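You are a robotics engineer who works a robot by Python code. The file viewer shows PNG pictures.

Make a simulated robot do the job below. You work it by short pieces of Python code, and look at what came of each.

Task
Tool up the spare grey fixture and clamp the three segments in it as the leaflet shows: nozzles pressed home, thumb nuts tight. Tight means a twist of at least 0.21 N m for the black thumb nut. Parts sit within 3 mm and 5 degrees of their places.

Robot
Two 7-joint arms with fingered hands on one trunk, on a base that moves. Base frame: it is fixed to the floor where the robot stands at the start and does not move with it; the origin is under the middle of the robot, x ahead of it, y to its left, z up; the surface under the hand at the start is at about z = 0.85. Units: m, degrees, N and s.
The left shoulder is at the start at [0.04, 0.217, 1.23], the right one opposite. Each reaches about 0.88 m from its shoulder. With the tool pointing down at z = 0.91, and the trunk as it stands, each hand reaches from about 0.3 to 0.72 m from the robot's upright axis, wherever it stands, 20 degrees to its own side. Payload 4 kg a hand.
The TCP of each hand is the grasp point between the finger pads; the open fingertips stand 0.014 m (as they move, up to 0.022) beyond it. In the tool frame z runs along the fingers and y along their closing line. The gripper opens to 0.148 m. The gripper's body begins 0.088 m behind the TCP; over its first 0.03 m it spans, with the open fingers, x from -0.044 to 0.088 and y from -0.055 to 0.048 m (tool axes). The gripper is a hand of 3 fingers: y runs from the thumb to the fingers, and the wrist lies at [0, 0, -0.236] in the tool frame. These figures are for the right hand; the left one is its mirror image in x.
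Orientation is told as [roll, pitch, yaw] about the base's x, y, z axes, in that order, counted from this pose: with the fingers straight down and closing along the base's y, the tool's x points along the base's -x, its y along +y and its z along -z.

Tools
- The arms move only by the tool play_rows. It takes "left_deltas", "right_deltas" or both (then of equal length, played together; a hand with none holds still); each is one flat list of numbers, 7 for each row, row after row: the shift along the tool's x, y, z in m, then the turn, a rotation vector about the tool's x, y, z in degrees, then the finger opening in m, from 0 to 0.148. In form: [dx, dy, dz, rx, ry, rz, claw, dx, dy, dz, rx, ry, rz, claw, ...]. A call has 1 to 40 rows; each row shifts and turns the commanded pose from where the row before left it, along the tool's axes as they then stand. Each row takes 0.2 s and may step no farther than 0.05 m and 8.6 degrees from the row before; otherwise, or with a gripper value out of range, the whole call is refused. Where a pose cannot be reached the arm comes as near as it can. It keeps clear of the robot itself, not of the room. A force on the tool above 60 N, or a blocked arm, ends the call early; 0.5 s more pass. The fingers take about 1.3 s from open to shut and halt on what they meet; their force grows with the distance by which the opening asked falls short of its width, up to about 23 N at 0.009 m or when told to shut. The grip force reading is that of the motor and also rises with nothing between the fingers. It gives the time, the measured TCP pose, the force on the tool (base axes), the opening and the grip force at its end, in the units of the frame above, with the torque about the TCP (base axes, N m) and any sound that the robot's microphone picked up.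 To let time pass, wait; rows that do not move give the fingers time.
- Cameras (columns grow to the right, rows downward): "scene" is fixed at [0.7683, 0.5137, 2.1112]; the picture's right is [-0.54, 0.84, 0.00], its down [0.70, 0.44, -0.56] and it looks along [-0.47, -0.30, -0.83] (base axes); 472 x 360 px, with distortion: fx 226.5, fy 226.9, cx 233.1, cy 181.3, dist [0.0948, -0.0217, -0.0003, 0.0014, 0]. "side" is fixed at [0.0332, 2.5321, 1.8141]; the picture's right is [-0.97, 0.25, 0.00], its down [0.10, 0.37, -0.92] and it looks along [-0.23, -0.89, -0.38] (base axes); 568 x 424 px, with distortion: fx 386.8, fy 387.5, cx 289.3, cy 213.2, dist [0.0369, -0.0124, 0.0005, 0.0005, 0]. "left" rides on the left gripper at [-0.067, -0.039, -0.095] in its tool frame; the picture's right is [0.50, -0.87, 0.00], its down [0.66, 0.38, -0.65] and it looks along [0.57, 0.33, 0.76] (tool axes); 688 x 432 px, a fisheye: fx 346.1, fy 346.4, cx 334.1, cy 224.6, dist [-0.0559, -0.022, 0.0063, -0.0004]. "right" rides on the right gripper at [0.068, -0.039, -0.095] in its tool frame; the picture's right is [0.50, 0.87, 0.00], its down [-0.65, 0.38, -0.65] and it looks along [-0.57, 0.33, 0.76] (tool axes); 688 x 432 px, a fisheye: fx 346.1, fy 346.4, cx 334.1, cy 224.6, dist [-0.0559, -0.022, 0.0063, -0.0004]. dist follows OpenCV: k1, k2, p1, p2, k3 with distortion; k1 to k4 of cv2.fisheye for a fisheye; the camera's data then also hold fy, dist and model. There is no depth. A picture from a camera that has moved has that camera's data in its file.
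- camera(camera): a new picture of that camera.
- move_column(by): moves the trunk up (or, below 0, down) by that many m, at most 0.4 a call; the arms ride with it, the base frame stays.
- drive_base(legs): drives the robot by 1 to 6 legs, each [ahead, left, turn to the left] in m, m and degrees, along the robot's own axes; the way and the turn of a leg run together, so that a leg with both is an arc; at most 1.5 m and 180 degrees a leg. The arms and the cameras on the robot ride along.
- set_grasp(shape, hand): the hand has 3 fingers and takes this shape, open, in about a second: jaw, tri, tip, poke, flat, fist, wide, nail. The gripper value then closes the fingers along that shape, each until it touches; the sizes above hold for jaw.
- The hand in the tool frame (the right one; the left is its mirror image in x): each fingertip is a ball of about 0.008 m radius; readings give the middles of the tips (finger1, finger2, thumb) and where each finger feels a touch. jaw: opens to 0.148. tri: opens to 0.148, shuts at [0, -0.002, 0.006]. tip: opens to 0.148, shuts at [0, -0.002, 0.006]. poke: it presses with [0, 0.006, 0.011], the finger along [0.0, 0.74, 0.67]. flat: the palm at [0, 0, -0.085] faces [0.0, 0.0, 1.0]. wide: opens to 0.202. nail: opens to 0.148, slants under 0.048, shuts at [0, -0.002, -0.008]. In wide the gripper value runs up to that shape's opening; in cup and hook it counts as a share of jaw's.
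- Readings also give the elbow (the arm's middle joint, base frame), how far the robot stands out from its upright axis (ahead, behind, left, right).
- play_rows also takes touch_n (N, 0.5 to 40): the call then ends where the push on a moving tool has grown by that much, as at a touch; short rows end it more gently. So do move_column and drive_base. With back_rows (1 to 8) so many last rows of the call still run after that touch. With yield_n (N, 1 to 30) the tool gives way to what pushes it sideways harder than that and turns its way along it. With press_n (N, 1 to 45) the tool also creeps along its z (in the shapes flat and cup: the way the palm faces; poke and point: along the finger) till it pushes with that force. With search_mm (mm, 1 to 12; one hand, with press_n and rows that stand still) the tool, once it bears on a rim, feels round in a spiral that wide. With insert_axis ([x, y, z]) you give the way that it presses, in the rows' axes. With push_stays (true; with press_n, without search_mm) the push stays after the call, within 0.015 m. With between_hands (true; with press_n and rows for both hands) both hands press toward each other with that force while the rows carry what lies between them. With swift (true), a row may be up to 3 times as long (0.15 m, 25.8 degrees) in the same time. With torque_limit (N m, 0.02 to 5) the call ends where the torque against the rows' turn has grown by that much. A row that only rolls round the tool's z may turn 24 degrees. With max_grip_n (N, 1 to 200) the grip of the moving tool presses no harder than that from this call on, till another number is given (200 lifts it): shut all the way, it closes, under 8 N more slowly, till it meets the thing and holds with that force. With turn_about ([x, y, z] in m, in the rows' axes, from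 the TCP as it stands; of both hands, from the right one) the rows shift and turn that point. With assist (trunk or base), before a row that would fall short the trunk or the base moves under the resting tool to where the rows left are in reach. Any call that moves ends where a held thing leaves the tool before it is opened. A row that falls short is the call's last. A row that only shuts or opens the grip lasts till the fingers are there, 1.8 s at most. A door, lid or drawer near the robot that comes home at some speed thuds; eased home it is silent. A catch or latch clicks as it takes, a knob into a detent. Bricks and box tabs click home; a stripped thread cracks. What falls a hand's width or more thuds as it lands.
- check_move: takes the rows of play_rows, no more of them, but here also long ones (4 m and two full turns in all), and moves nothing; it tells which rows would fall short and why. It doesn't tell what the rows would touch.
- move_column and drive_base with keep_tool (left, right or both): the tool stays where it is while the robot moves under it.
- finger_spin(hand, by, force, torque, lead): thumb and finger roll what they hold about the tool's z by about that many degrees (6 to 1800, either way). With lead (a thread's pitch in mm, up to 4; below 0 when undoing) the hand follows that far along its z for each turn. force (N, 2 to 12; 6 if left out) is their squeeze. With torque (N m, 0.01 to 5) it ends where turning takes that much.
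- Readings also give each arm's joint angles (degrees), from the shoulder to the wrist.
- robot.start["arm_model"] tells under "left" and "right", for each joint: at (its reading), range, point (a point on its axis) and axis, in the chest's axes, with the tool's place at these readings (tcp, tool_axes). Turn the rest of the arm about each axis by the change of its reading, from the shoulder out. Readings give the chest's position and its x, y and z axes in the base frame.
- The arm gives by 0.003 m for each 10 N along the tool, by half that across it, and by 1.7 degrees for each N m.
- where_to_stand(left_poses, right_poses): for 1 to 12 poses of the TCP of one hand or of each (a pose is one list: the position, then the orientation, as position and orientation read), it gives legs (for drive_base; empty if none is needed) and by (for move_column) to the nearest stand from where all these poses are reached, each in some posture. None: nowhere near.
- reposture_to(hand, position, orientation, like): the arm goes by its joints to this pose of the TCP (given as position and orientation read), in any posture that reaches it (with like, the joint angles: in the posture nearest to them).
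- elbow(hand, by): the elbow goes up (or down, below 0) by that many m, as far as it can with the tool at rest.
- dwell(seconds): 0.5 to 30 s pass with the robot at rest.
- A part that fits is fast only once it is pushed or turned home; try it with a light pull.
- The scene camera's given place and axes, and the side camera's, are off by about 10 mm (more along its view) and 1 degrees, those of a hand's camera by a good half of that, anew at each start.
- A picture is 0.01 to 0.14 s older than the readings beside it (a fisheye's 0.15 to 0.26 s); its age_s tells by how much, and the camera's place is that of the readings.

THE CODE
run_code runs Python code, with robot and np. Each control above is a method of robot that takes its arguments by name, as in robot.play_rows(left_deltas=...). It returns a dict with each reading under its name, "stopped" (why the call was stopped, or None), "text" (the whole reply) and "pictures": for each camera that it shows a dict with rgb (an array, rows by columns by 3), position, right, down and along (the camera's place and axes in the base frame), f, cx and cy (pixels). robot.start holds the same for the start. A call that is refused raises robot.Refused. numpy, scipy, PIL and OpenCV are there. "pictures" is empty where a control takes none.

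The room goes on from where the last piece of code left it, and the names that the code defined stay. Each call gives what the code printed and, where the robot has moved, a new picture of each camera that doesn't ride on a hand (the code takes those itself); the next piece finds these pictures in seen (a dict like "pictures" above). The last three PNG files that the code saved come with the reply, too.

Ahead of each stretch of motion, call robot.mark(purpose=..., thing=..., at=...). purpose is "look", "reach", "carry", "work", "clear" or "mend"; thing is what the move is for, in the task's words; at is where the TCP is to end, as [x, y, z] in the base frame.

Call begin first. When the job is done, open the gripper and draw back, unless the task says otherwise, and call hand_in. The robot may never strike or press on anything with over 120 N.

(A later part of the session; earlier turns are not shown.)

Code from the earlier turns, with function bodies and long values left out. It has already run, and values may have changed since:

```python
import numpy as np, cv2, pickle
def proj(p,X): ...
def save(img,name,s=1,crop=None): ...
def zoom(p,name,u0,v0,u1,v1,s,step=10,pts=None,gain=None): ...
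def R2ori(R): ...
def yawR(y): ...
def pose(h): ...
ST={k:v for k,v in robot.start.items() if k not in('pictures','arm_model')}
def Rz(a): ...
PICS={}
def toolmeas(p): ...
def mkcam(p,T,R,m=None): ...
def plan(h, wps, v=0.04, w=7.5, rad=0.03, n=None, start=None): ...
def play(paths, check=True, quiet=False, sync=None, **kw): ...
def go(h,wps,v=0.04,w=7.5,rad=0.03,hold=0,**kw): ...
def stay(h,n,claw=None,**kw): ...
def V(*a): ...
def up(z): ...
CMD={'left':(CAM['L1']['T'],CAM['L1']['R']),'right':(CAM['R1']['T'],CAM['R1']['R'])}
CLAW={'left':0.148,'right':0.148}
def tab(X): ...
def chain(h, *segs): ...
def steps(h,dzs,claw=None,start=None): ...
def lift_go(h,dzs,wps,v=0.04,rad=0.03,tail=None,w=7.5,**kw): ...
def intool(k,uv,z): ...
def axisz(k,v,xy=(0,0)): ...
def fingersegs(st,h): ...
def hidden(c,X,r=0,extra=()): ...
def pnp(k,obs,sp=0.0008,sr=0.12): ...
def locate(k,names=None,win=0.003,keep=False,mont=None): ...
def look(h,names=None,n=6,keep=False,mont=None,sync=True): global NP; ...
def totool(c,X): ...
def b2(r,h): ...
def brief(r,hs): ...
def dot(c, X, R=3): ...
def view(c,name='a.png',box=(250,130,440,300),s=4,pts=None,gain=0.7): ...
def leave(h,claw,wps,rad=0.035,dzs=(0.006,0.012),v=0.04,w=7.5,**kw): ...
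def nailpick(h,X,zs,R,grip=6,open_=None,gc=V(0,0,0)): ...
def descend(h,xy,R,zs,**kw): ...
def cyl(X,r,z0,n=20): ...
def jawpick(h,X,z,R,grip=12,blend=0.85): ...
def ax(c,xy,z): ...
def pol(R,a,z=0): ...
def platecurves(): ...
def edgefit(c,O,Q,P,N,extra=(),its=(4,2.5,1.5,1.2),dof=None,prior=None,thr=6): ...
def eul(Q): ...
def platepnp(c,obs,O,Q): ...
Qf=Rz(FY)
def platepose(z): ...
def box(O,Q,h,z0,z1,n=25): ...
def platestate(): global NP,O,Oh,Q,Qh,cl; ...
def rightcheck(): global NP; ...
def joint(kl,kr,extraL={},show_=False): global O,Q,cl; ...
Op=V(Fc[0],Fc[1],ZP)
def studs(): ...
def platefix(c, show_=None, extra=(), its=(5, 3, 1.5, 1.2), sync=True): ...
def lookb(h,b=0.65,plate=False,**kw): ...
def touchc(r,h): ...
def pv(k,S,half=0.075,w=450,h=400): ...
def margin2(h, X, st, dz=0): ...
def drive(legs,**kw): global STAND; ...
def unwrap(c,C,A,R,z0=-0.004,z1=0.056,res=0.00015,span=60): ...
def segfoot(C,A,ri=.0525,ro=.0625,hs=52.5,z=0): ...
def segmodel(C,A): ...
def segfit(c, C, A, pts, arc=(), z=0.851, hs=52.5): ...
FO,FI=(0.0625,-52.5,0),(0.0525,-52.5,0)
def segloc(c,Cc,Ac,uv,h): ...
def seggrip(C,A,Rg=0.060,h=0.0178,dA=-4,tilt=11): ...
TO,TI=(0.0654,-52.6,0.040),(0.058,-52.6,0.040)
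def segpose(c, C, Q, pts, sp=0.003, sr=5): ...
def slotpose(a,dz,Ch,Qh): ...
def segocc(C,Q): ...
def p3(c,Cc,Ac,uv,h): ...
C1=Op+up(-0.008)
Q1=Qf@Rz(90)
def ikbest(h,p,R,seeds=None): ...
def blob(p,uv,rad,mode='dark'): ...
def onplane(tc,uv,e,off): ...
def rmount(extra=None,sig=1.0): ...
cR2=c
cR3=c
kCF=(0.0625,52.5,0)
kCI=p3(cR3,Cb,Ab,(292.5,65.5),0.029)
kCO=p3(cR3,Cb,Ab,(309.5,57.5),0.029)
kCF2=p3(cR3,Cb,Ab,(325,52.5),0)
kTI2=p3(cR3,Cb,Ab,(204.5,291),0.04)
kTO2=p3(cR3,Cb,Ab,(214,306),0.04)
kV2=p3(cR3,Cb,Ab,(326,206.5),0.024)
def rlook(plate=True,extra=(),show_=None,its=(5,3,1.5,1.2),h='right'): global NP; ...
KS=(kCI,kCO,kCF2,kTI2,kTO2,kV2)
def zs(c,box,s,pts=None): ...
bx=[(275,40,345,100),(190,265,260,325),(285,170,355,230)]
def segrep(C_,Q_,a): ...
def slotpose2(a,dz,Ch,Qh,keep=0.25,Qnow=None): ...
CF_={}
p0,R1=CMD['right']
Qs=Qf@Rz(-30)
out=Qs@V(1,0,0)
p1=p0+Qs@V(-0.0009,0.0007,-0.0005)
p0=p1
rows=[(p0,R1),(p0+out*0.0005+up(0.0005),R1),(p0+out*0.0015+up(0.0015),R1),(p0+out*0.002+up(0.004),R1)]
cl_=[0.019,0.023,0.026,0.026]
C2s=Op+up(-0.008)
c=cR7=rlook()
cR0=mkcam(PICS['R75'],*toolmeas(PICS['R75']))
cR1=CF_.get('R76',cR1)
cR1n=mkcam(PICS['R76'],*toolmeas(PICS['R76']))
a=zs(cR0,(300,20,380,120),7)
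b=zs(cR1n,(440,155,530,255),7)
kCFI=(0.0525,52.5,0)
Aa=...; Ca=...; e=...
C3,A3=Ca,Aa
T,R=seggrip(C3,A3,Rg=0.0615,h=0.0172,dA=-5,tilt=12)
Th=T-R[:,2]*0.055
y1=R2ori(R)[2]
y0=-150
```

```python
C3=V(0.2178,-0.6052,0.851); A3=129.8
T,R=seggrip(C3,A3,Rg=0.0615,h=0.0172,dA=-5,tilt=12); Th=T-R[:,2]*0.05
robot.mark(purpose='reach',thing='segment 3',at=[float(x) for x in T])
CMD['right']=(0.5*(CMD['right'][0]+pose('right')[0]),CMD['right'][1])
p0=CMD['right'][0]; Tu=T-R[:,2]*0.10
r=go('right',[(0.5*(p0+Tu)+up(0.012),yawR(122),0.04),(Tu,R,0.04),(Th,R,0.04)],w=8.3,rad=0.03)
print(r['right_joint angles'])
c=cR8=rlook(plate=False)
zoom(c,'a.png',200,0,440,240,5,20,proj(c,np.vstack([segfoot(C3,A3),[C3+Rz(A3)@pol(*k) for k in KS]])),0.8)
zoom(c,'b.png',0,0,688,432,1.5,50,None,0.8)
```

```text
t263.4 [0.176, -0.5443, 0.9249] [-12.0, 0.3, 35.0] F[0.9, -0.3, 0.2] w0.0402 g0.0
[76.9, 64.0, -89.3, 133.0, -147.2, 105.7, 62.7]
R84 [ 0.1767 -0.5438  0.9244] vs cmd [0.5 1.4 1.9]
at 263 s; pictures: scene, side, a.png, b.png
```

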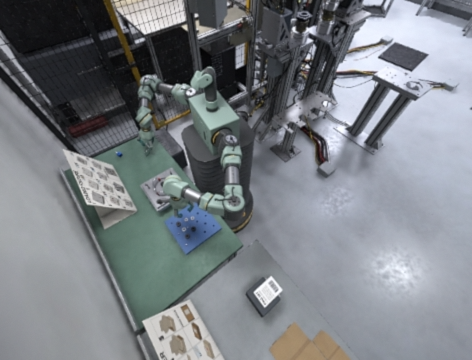

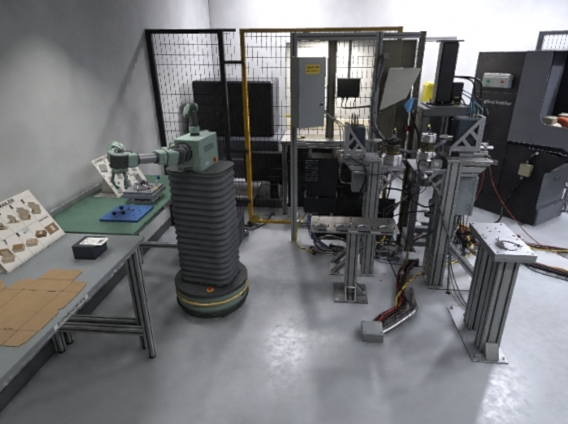

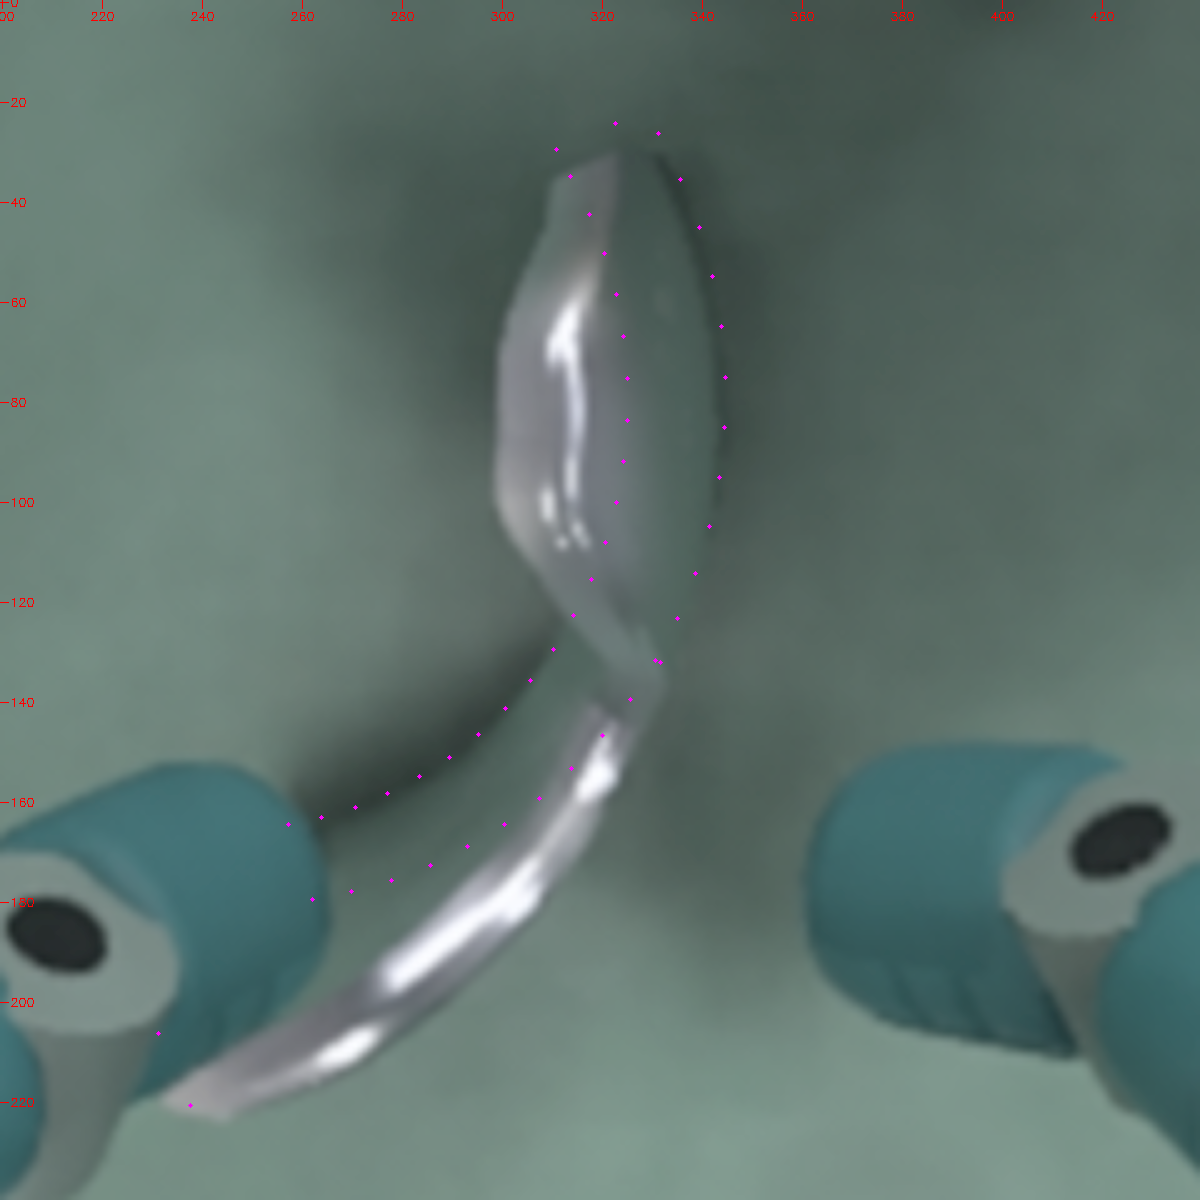

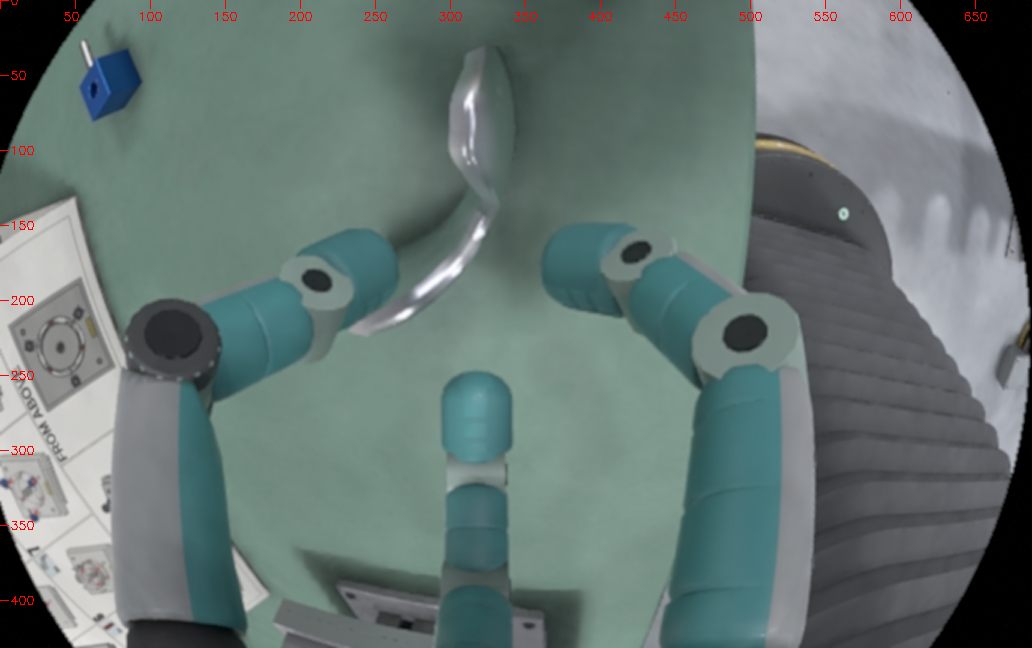

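```python
Ca,Aa,e=segfit(cR8,C3,A3,{kCI:(310.5,35),kCO:(323,29.5),kCF2:(331,30),kV2:(332.5,135.5)},[(0.0625,(343,80)),(0.0625,(340,55)),(0.0625,(340.5,110)),(0.0525,(283,156.5)),(0.0525,(300,143))]); print(Ca,Aa,e)
C3,A3=Ca,Aa
p0=CMD['right'][0]; CMD['right']=(p0+0.7*(cR8['T']-p0),CMD['right'][1])
T,R=seggrip(C3,A3,Rg=0.0615,h=0.0168,dA=-4,tilt=12)
rows=[(T-R[:,2]*d,R) for d in (0.046,0.033,0.019,0.008,0.002,0,0,0,0)]
r=play({'right':(rows,[0.04]*5+[0.036,0.024,0,0])},max_grip_n=15)
c=cR9=rlook(plate=False); print(r['right_fingertips'])
zoom(c,'a.png',180,30,440,320,4,20,proj(c,np.vstack([segfoot(C3,A3),[C3+Rz(A3)@pol(*k) for k in KS]])),0.8)
save(np.vstack([np.hstack([zs(cc,b,7) for b in bx]) for cc in (cR3,cR9)]),'b.png')
```

```text
[ 0.21876708 -0.6040388   0.851     ] 129.08965317974827 [ 0.2 -1.1 -0.5 -0.6  0.2  0.  -2.3  0.8 -1.  -0.8  0.8 -0.8 -0.7]
t268.0 [0.1823, -0.5528, 0.8729] [-12.1, 0.3, 35.0] F[-0.55, 0.08, 0.04] w0.0139 g10.7 | right_touch: [[0.0079, 0.0027, 0.0073], [-0.0064, 0.002, 0.0069], [-0.0018, -0.0081, 0.0053]]
R85 [ 0.1833 -0.5536  0.8722] vs cmd [ 0.6 -0.9 -1. ]
[[0.0087, 0.0073, 0.0036], [-0.0074, 0.0085, 0.0033], [0.0002, -0.0121, 0.0055]]
at 268 s; pictures: scene, side, a.png, b.png
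```

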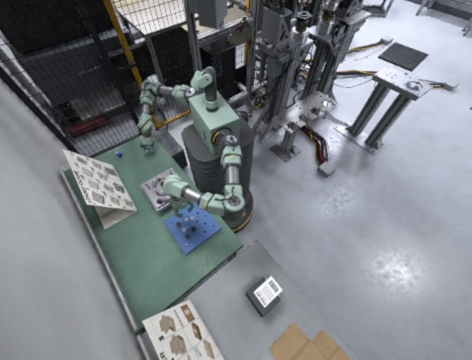

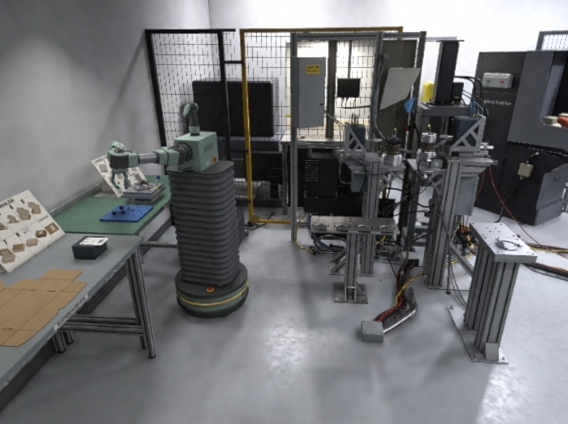

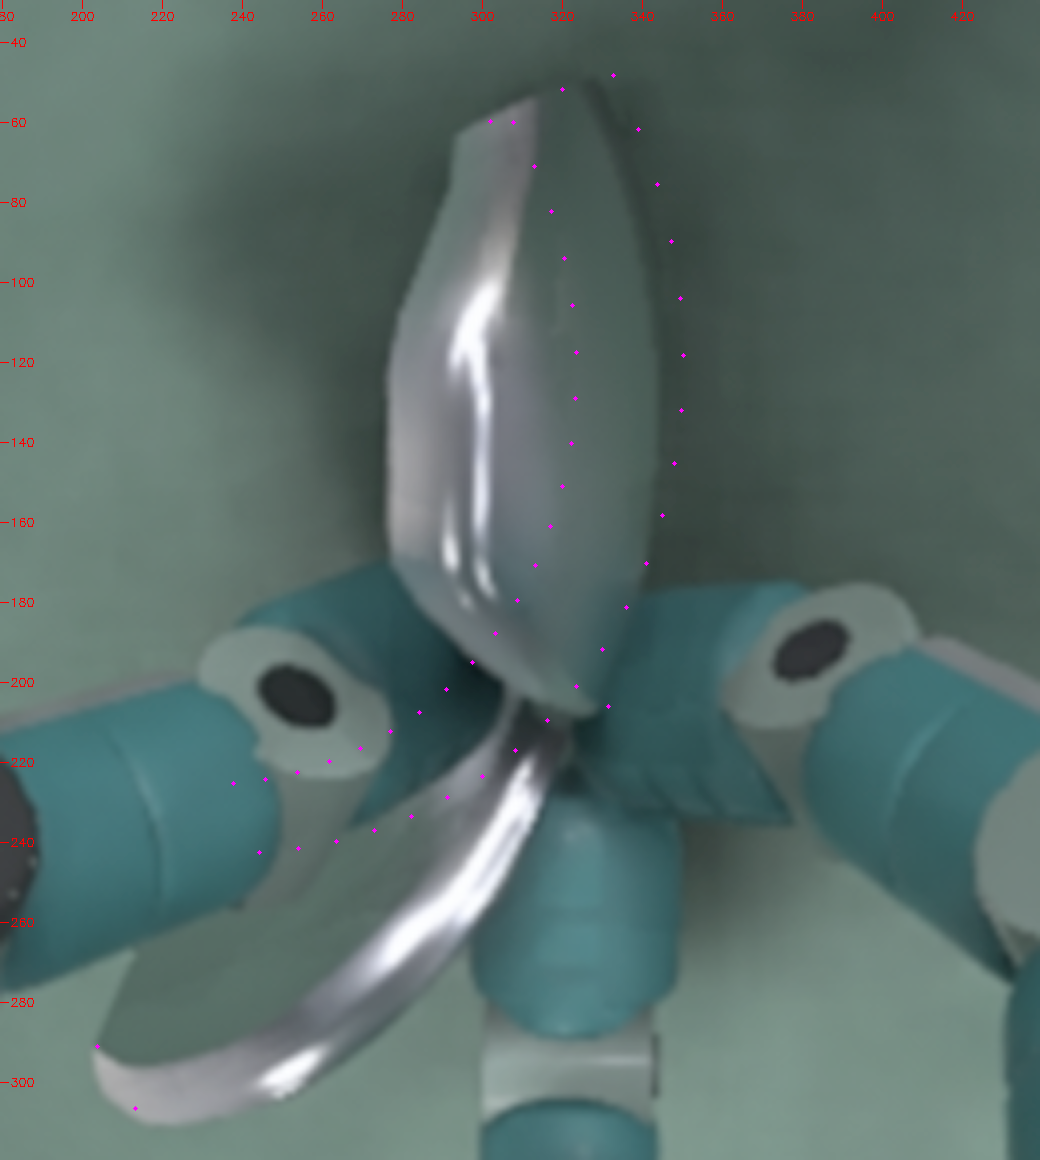

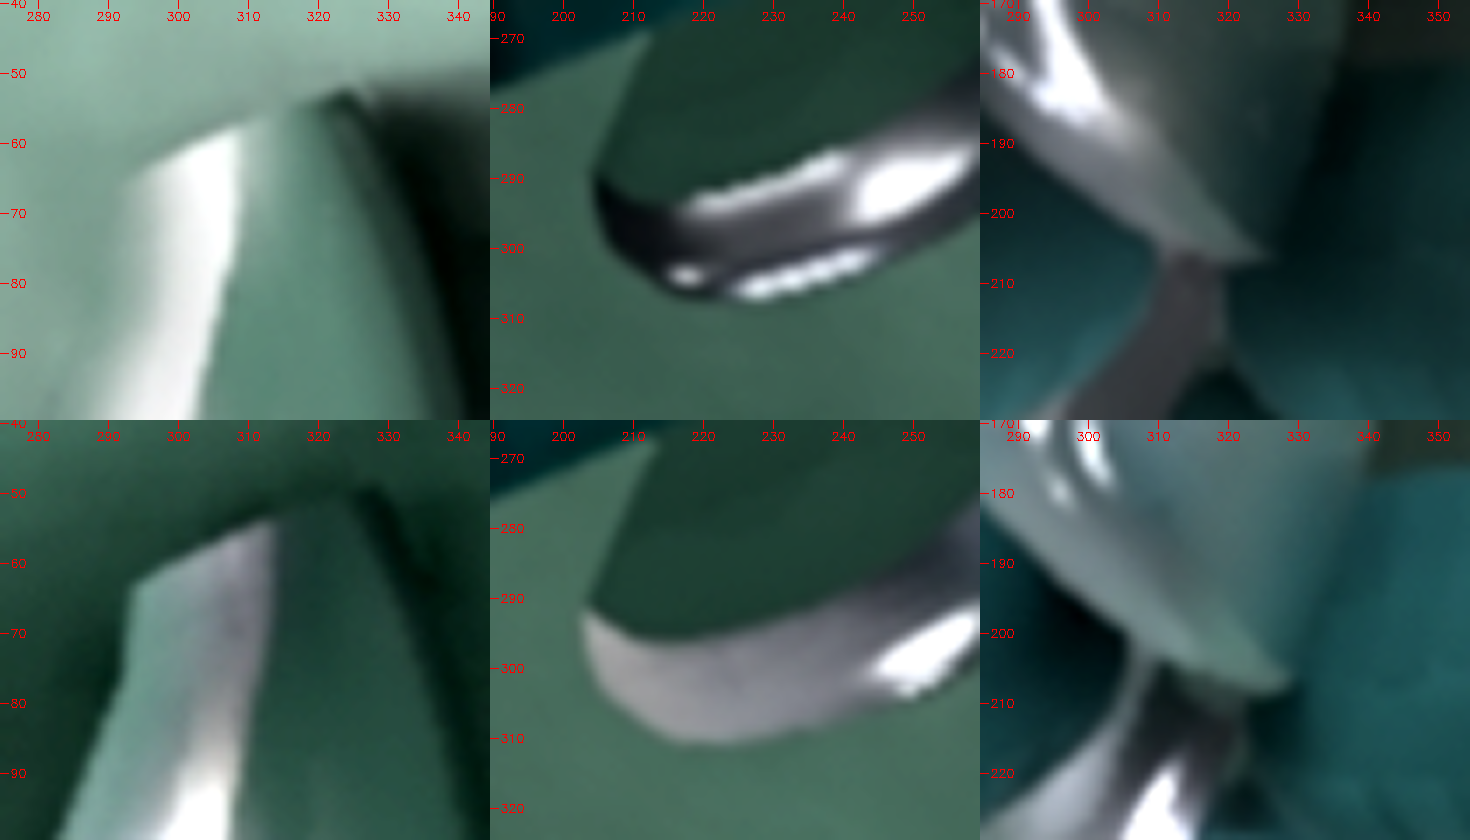

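```python
Cb,Ab,e=segfit(cR9,C3,A3,{kCI:(294.3,62.5),kCO:(314.5,53),kCF2:(328.5,49.7),kTI2:(203,293),kTO2:(213.5,309),kV2:(329,207.5)}); print(Cb,Ab,e)
kCI=p3(cR9,Cb,Ab,(293.3,63),0.029); kCO=p3(cR9,Cb,Ab,(314,53),0.029); kCF2=p3(cR9,Cb,Ab,(328,49.5),0); kTI2=p3(cR9,Cb,Ab,(203,291.5),0.04); kTO2=p3(cR9,Cb,Ab,(222,310.8),0.04); kV2=p3(cR9,Cb,Ab,(329,207.5),0.024)
KS=(kCI,kCO,kCF2,kTI2,kTO2,kV2)
Ch,Qh=totool(cR9,Cb),cR9['R'].T@Rz(Ab)
g=Qh.T@(V(0,0,0.0055)-Ch); print('grip: R %.1f dA %.1f h %.1f'%(np.hypot(*g[:2])*1000,np.degrees(np.arctan2(g[1],g[0])),g[2]*1000))
T1,R1=slotpose(210,0.036,Ch+V(0,-0.002,0),Qh); print(T1,R2ori(R1))
robot.mark(purpose='carry',thing='segment 3',at=[float(x) for x in T1-up(0.036)])
T1c=T1-V(-0.0005,0.002,0)
wps=[(V(*CMD['right'][0][:2],1.025)+V(0.01,0.02,0),None,None),(T1c+up(0.04),R1,None),(T1c,R1,None)]
r=lift_go('right',[0.003,0.008],wps,v=0.038,rad=[0.05,0.022]); print(r['right_joint angles'])
c=cR10=rlook(extra=lambda c:segocc(c['T']+c['R']@Ch,c['R']@Qh),show_='c.png')
Cw=c['T']+c['R']@Ch; Qw=c['R']@Qh; segrep(Cw,Qw,210)
zoom(c,'a.png',180,20,440,320,4,20,proj(c,[Cw+Qw@pol(*k) for k in KS]),0.8)
save(np.vstack([np.hstack([zs(cc,b,7) for b in bx]) for cc in (cR9,cR10)]),'b.png')
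```

```text
[ 0.22059132 -0.60333131  0.851     ] 129.94725648176626 [ 1.5 -0.5 -1.   0.9 -0.5  0.   0.7  0.1 -0.2 -0.7 -0.3 -0.4]
grip: R 61.0 dA -3.0 h 15.8
[ 0.31731029 -0.22622822  0.98527273] [-12.03509109   0.28890868  95.23673014]
t271.9 [0.3176, -0.2272, 0.9846] [-11.6, 0.4, 95.2] F[0.1, -0.5, -2.3] w0.0131 g15.0 | right_touch: [[0.0092, -0.0002, 0.0078], [-0.01, 0.0006, 0.0102], [-0.001, -0.0078, 0.0055]]
[89.1, 10.3, -89.8, 124.3, -136.9, 108.0, 45.2]
R86 plate fix [ 0.3164 -0.2268  0.9829] [-12.08   0.33  95.18] moved [-1.7 -0.1 -0.5] vs cmd [-1.4  1.4 -2.4] [-0.05  0.05 -0.06] (96, 0.1)
centre [-2.3 -1.8 25.2] rot [ 0.05  0.04 -0.06] foot err [[2.9, 0.3, 33.2], [2.9, 0.3, 33.2], [3.0, 0.3, 33.3]]
at 272 s; pictures: scene, side, c.png, a.png, b.png
```

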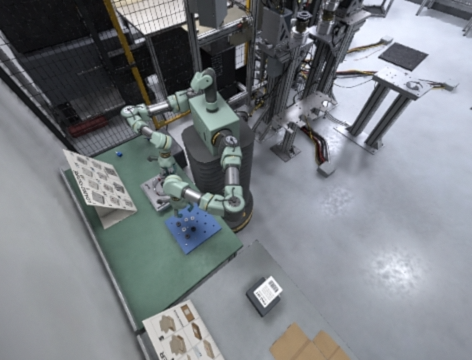

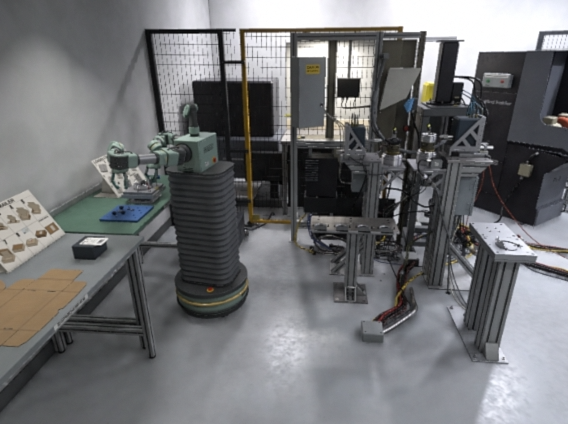

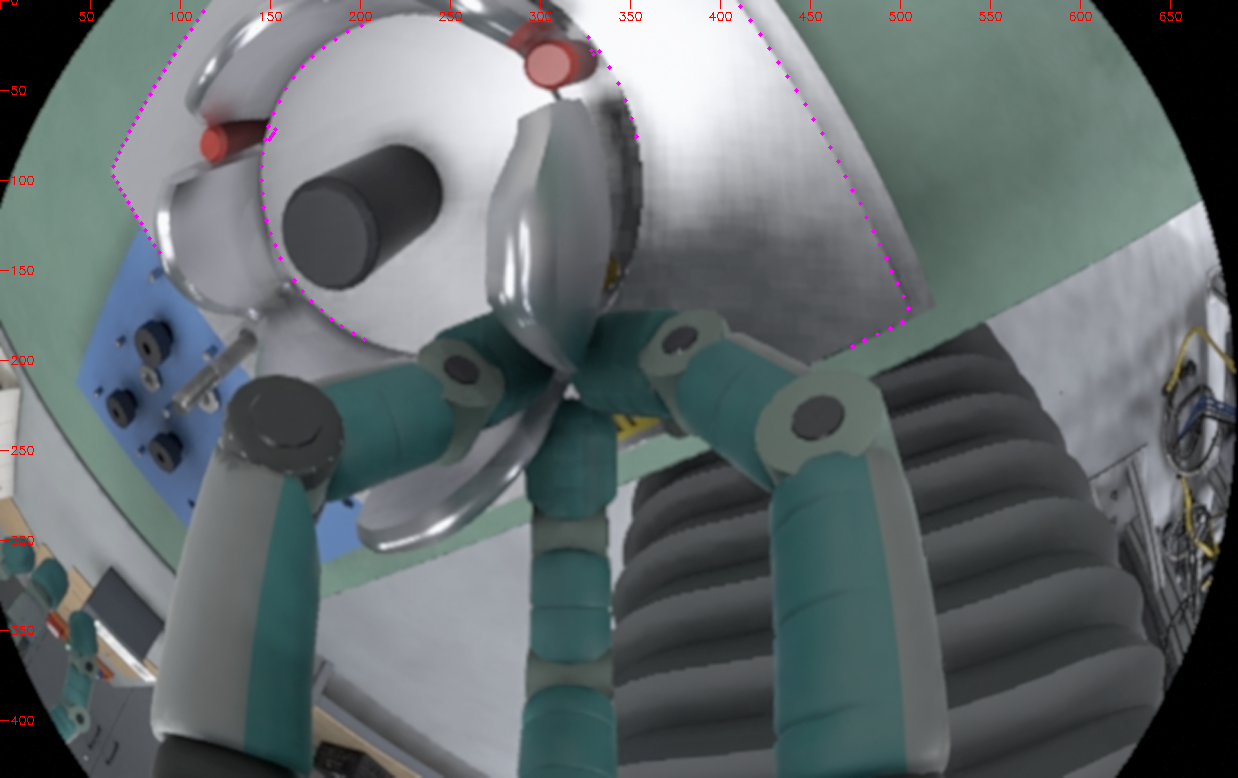

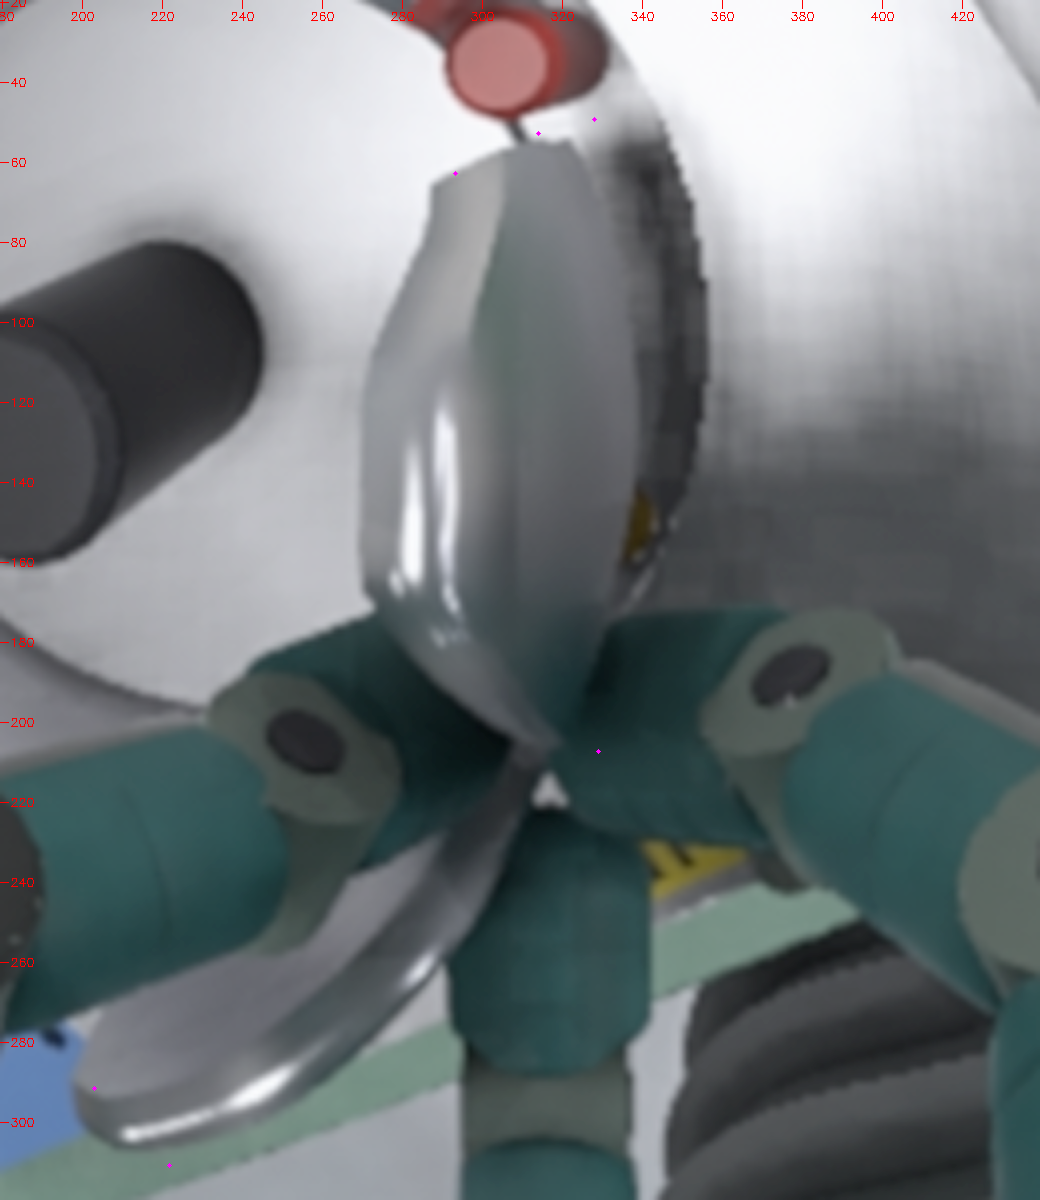

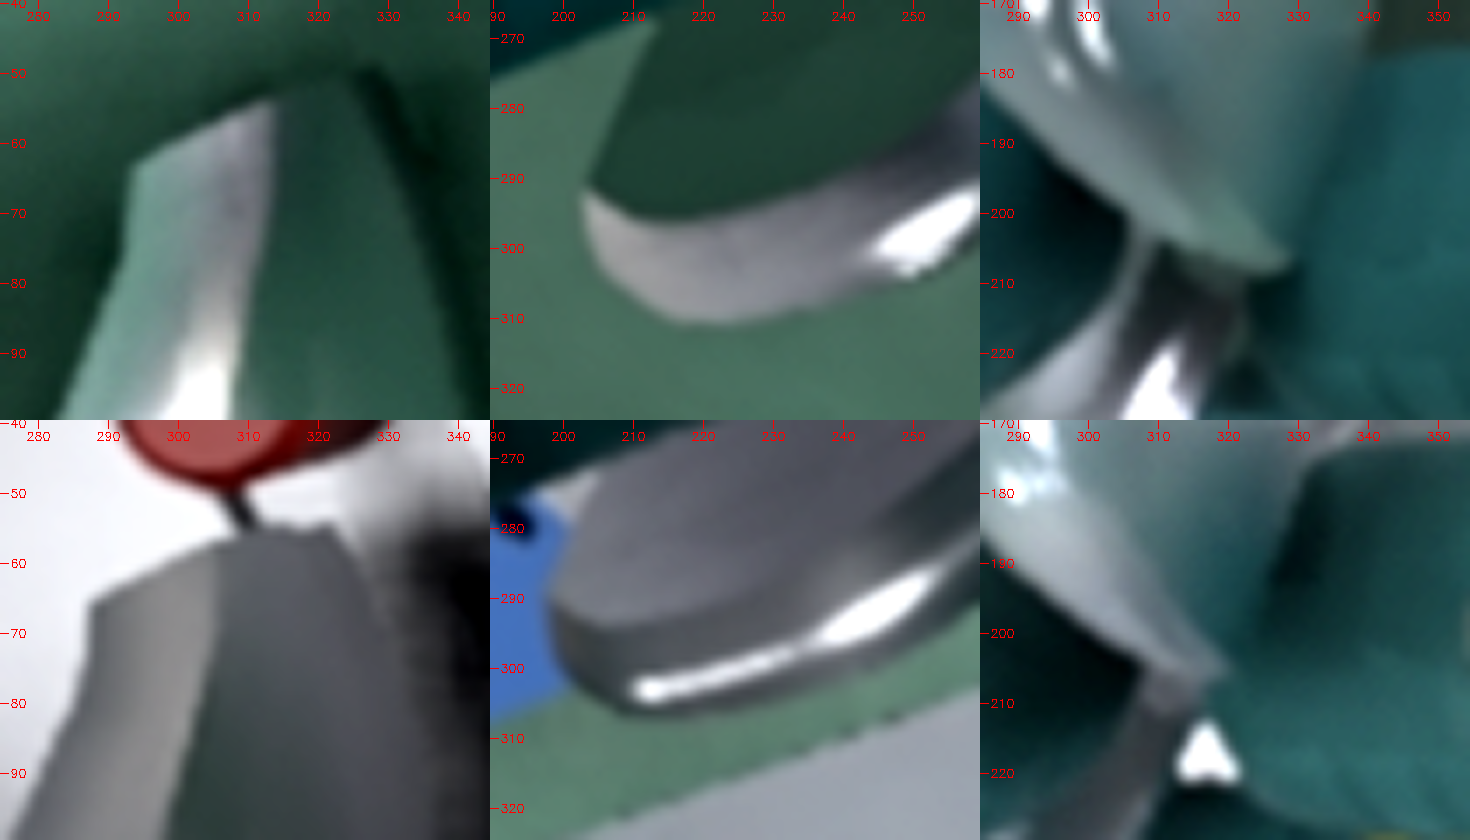

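```python
pts={kCI:(287.5,66),kCO:(306,56.5),kCF2:(322,54.7),kTI2:(197.5,289),kTO2:(216,307),kV2:(321,205.5)}
C_,Q_=segpose(cR10,Cw,Qw,pts); segrep(C_,Q_,210)
Ch,Qh=totool(cR10,C_),cR10['R'].T@Q_
g=Qh.T@(V(0,0,0.0055)-Ch); print('grip: R %.1f dA %.1f h %.1f'%(np.hypot(*g[:2])*1000,np.degrees(np.arctan2(g[1],g[0])),g[2]*1000))
T1,R1=slotpose2(210,0.032,Ch,Qh,0.25,Q_); print(T1.round(4),R2ori(R1).round(2))
p0=CMD['right'][0].copy(); CMD['right']=(p0+0.85*(cR10['T']-p0),CMD['right'][1])
assert np.linalg.norm(T1-cR10['T'])<0.008
r=play({'right':([(T1-up(d),R1) for d in (0,0.001,0.004,0.009,0.014,0.018)],[0]*6)},touch_n=4)
c=cR11=rlook(extra=lambda c:segocc(c['T']+c['R']@Ch,c['R']@Qh),show_=None)
Cw=c['T']+c['R']@Ch; Qw=c['R']@Qh; segrep(Cw,Qw,210)
zoom(c,'a.png',180,20,440,320,4,20,proj(c,[Cw+Qw@pol(*k) for k in KS]),0.8)
save(np.vstack([np.hstack([zs(cc,b,7) for b in bx]) for cc in (cR10,cR11)]),'b.png')
```

```text
res [-0.5 -0.3  0.9 -0.3 -0.4 -0.1  0.6 -1.3  0.1  1.1 -0.5  0.8] shift [ 1.9  3.5 -2.9] rot [-1.8 -0.9 -0.3] sd [0.1 0.2 0.4] [0.4 0.6 0.2]
centre [-2.1  2.2 21.4] rot [-1.7  -0.85 -0.32] foot err [[0.4, -3.2, 31.3], [0.7, -3.3, 30.3], [1.0, -3.2, 28.6]]
grip: R 63.4 dA -0.1 h 18.6
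[ 0.3174 -0.2295  0.9845] [-12.82   1.55  95.5 ]
t274.3 [0.3168, -0.231, 0.9666] [-12.5, 1.6, 95.6] F[0.2, -0.1, -2.9] w0.0132 g15.0 | right_touch: [[0.0092, -0.001, 0.008], [-0.0102, 0.0013, 0.0093], [-0.0014, -0.0066, 0.0066]]
R87 plate fix [ 0.317  -0.2295  0.9662] [-12.88   1.53  95.58] moved [-1.1  1.7  0.4] vs cmd [-0.4  0.1 -0.4] [-0.06 -0.02  0.09] (97, 0.09)
centre [-0.4  0.   5.5] rot [-0.44 -0.15  0.09] foot err [[0.4, -0.2, 13.9], [0.3, -0.2, 13.6], [0.3, -0.2, 13.2]]
at 274 s; pictures: scene, side, a.png, b.png
```

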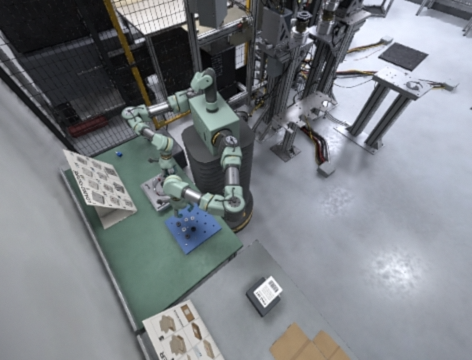

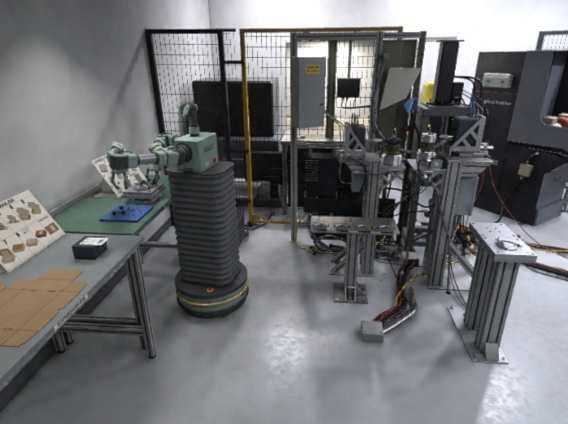

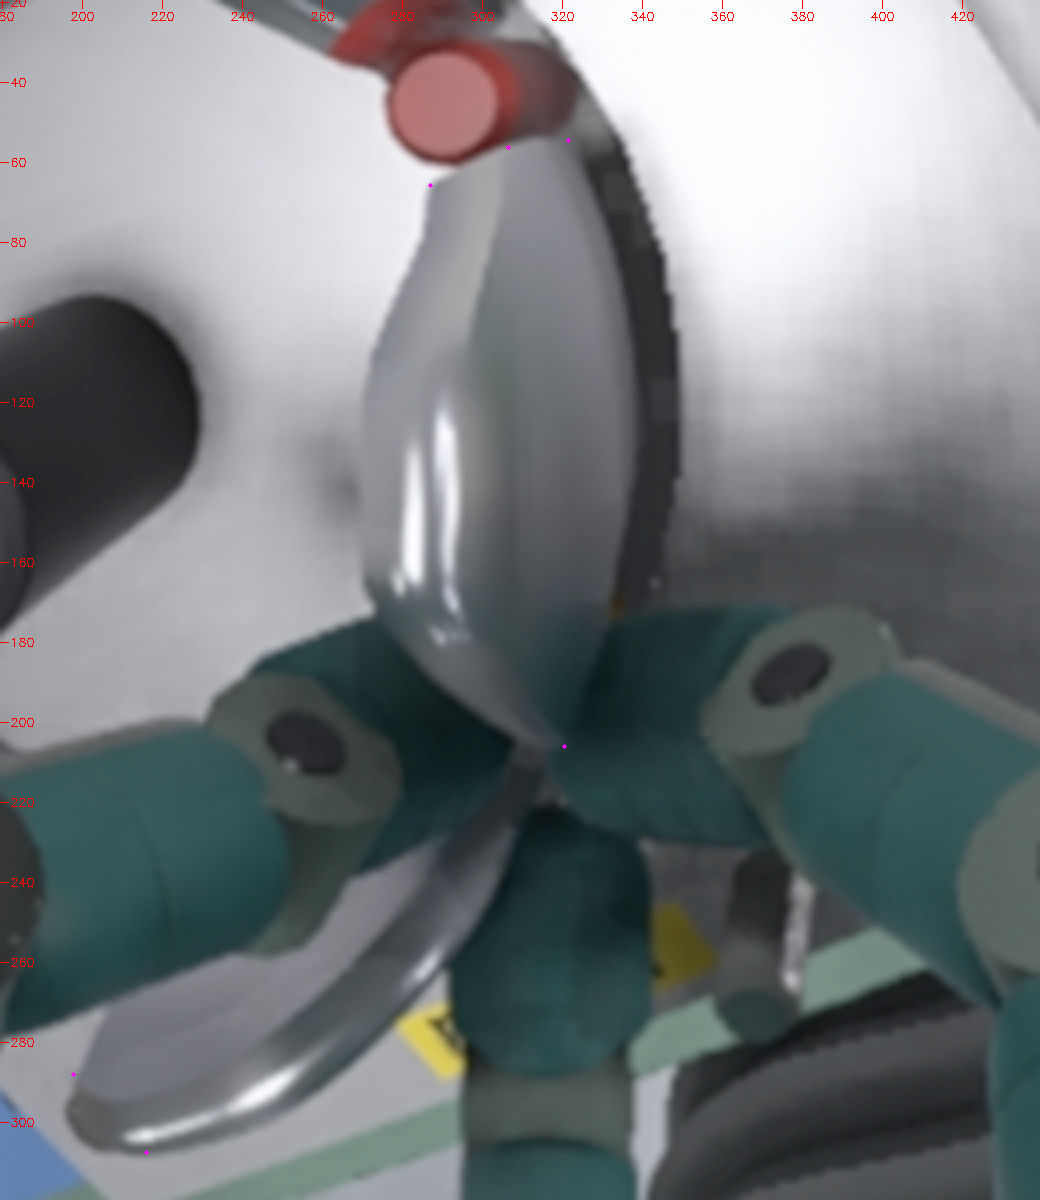

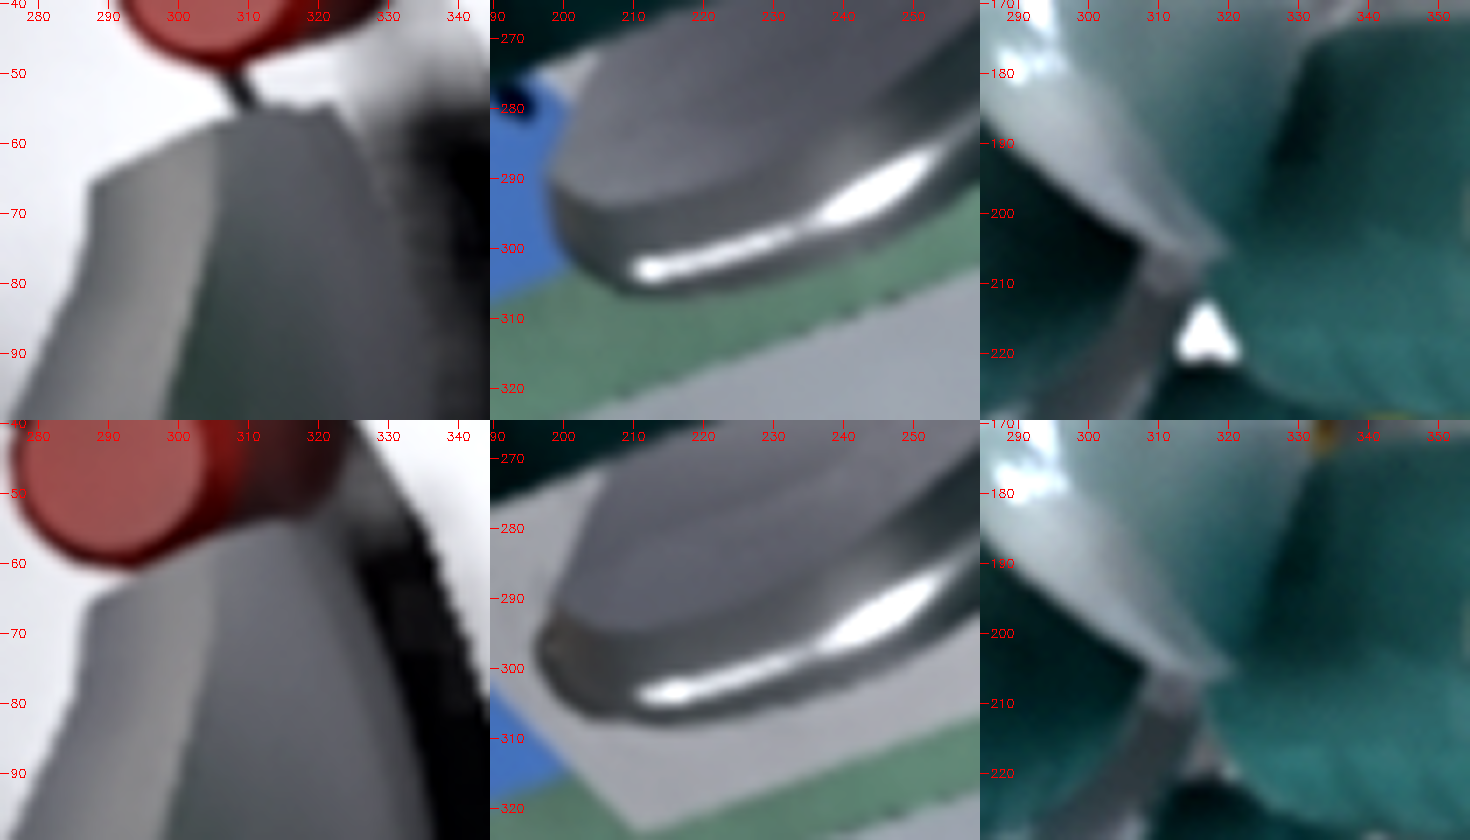

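```python
p0,R1=CMD['right']; Qs=Qf@Rz(210); d=Qs@V(-0.0002,0.0002,0)
r=play({'right':([(p0+d-up(z),R1) for z in (0.003,0.007,0.010,0.012,0.0135,0.015,0.016)],[0]*7)},touch_n=3.5)
r=stay('right',2)
c=cR12=rlook(extra=lambda c:segocc(c['T']+c['R']@Ch,c['R']@Qh),show_=None)
Cw=c['T']+c['R']@Ch; Qw=c['R']@Qh; segrep(Cw,Qw,210)
zoom(c,'a.png',180,20,440,320,4,20,proj(c,[Cw+Qw@pol(*k) for k in KS]),0.8)
```

```text
t276.4 [0.3178, -0.2307, 0.9545] [-12.5, 1.6, 95.6] F[-0.2, 0.8, -1.9] w0.0133 g14.8 STOP stopped in row 7 (right hand): the force on the tool changed by as much as was asked; the commanded pose now l | right_touch: [[0.0092, -0.001, 0.0079], [-0.0099, 0.0001, 0.0091], [-0.0008, -0.007, 0.0063]]
t276.9 [0.3181, -0.2308, 0.9546] [-12.5, 1.6, 95.6] F[-0.36, 0.59, -1.74] w0.0132 g14.9 | right_touch: [[0.0089, -0.0009, 0.0088], [-0.0099, -0.0004, 0.0091], [-0.0011, -0.0074, 0.0063]]
R88 plate fix [ 0.3163 -0.2306  0.9536] [-12.86   1.6   95.56] moved [-1.7  0.7  0.2] vs cmd [-1.5  0.1 -0.9] [-0.36 -0.   -0.04] (103, 0.09)
centre [-0.6 -1.3 -7.1] rot [-0.38 -0.18  0.06] foot err [[1.2, 0.8, 1.3], [1.2, 0.8, 1.1], [1.1, 0.8, 0.7]]
at 277 s; pictures: scene, side, a.png
```

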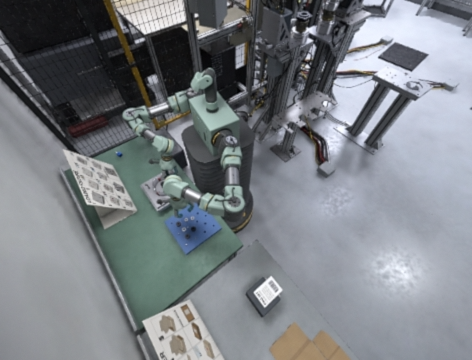

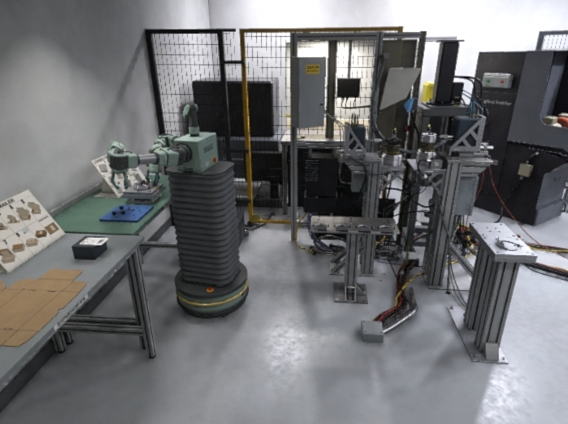

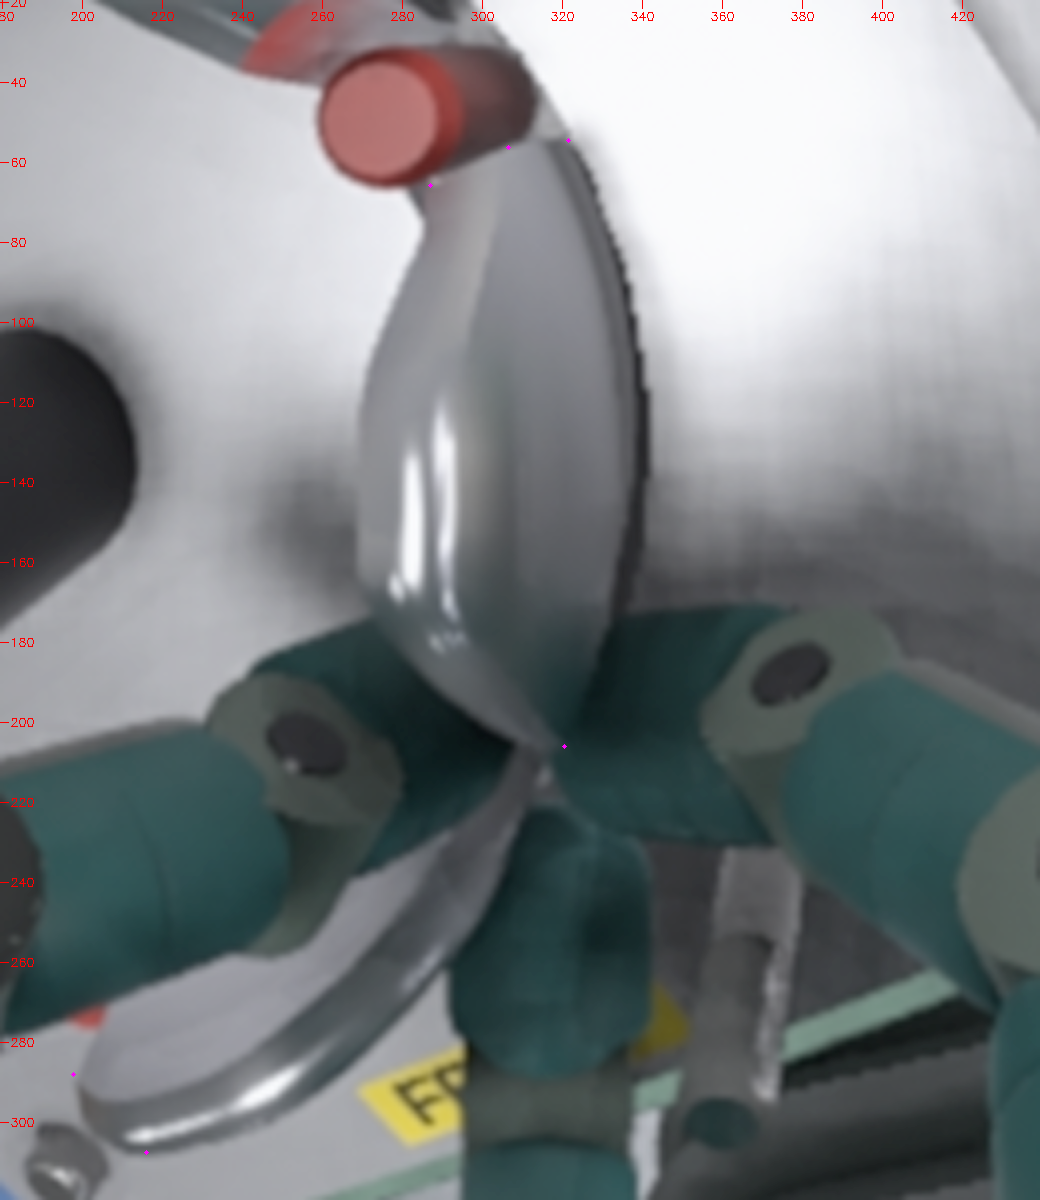

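```python
p0,R1=CMD['right']; out=Qs@V(1,0,0)
p1=p0+Qs@V(-0.0008,-0.0007,-0.0006)
robot.mark(purpose='clear',thing='segment 3',at=[float(x) for x in p1+out*0.012+up(0.065)])
p0=p1
rows=[(p0,R1),(p0,R1),(p0,R1),(p0+out*0.0005+up(0.0005),R1),(p0+out*0.0015+up(0.0015),R1),(p0+out*0.002+up(0.004),R1)]
cl_=[0,0,0.019,0.023,0.026,0.026]
for z in (0.010,0.020,0.034): rows.append((p0+out*(0.0015+z*0.17)+up(z),R1)); cl_.append(0.027)
CLAW['right']=0.027
a,b=plan('right',[(p0+out*0.012+up(0.067),yawR(96),0.04)],start=rows[-1],v=0.02)
r=play({'right':(rows+a,cl_+b)})
SEGOCC=segocc(C1,Q1)+segocc(C2s,Qf@Rz(-30))+segocc(C2s,Qs)
c=cR13=rlook()
zoom(c,'a.png',40,0,440,280,3.2,20,proj(c,np.vstack([[C2s+up(0.001)+Qs@pol(*k) for k in KS],segfoot(C2s,190.2)])),0.8)
```

```text
t280.4 [0.3067, -0.2318, 1.0198] [0.1, 0.1, 95.7] F[0.3, 0.2, -0.1] w0.0401 g0.1
R89 plate fix [ 0.3057 -0.2318  1.0169] [-1.12  0.16 95.91] moved [-1.8 -0.1 -2.3] vs cmd [-1.   0.2 -4. ] [-1.12  0.16 -0.09] (132, 0.19)
at 280 s; pictures: scene, side, a.png
```

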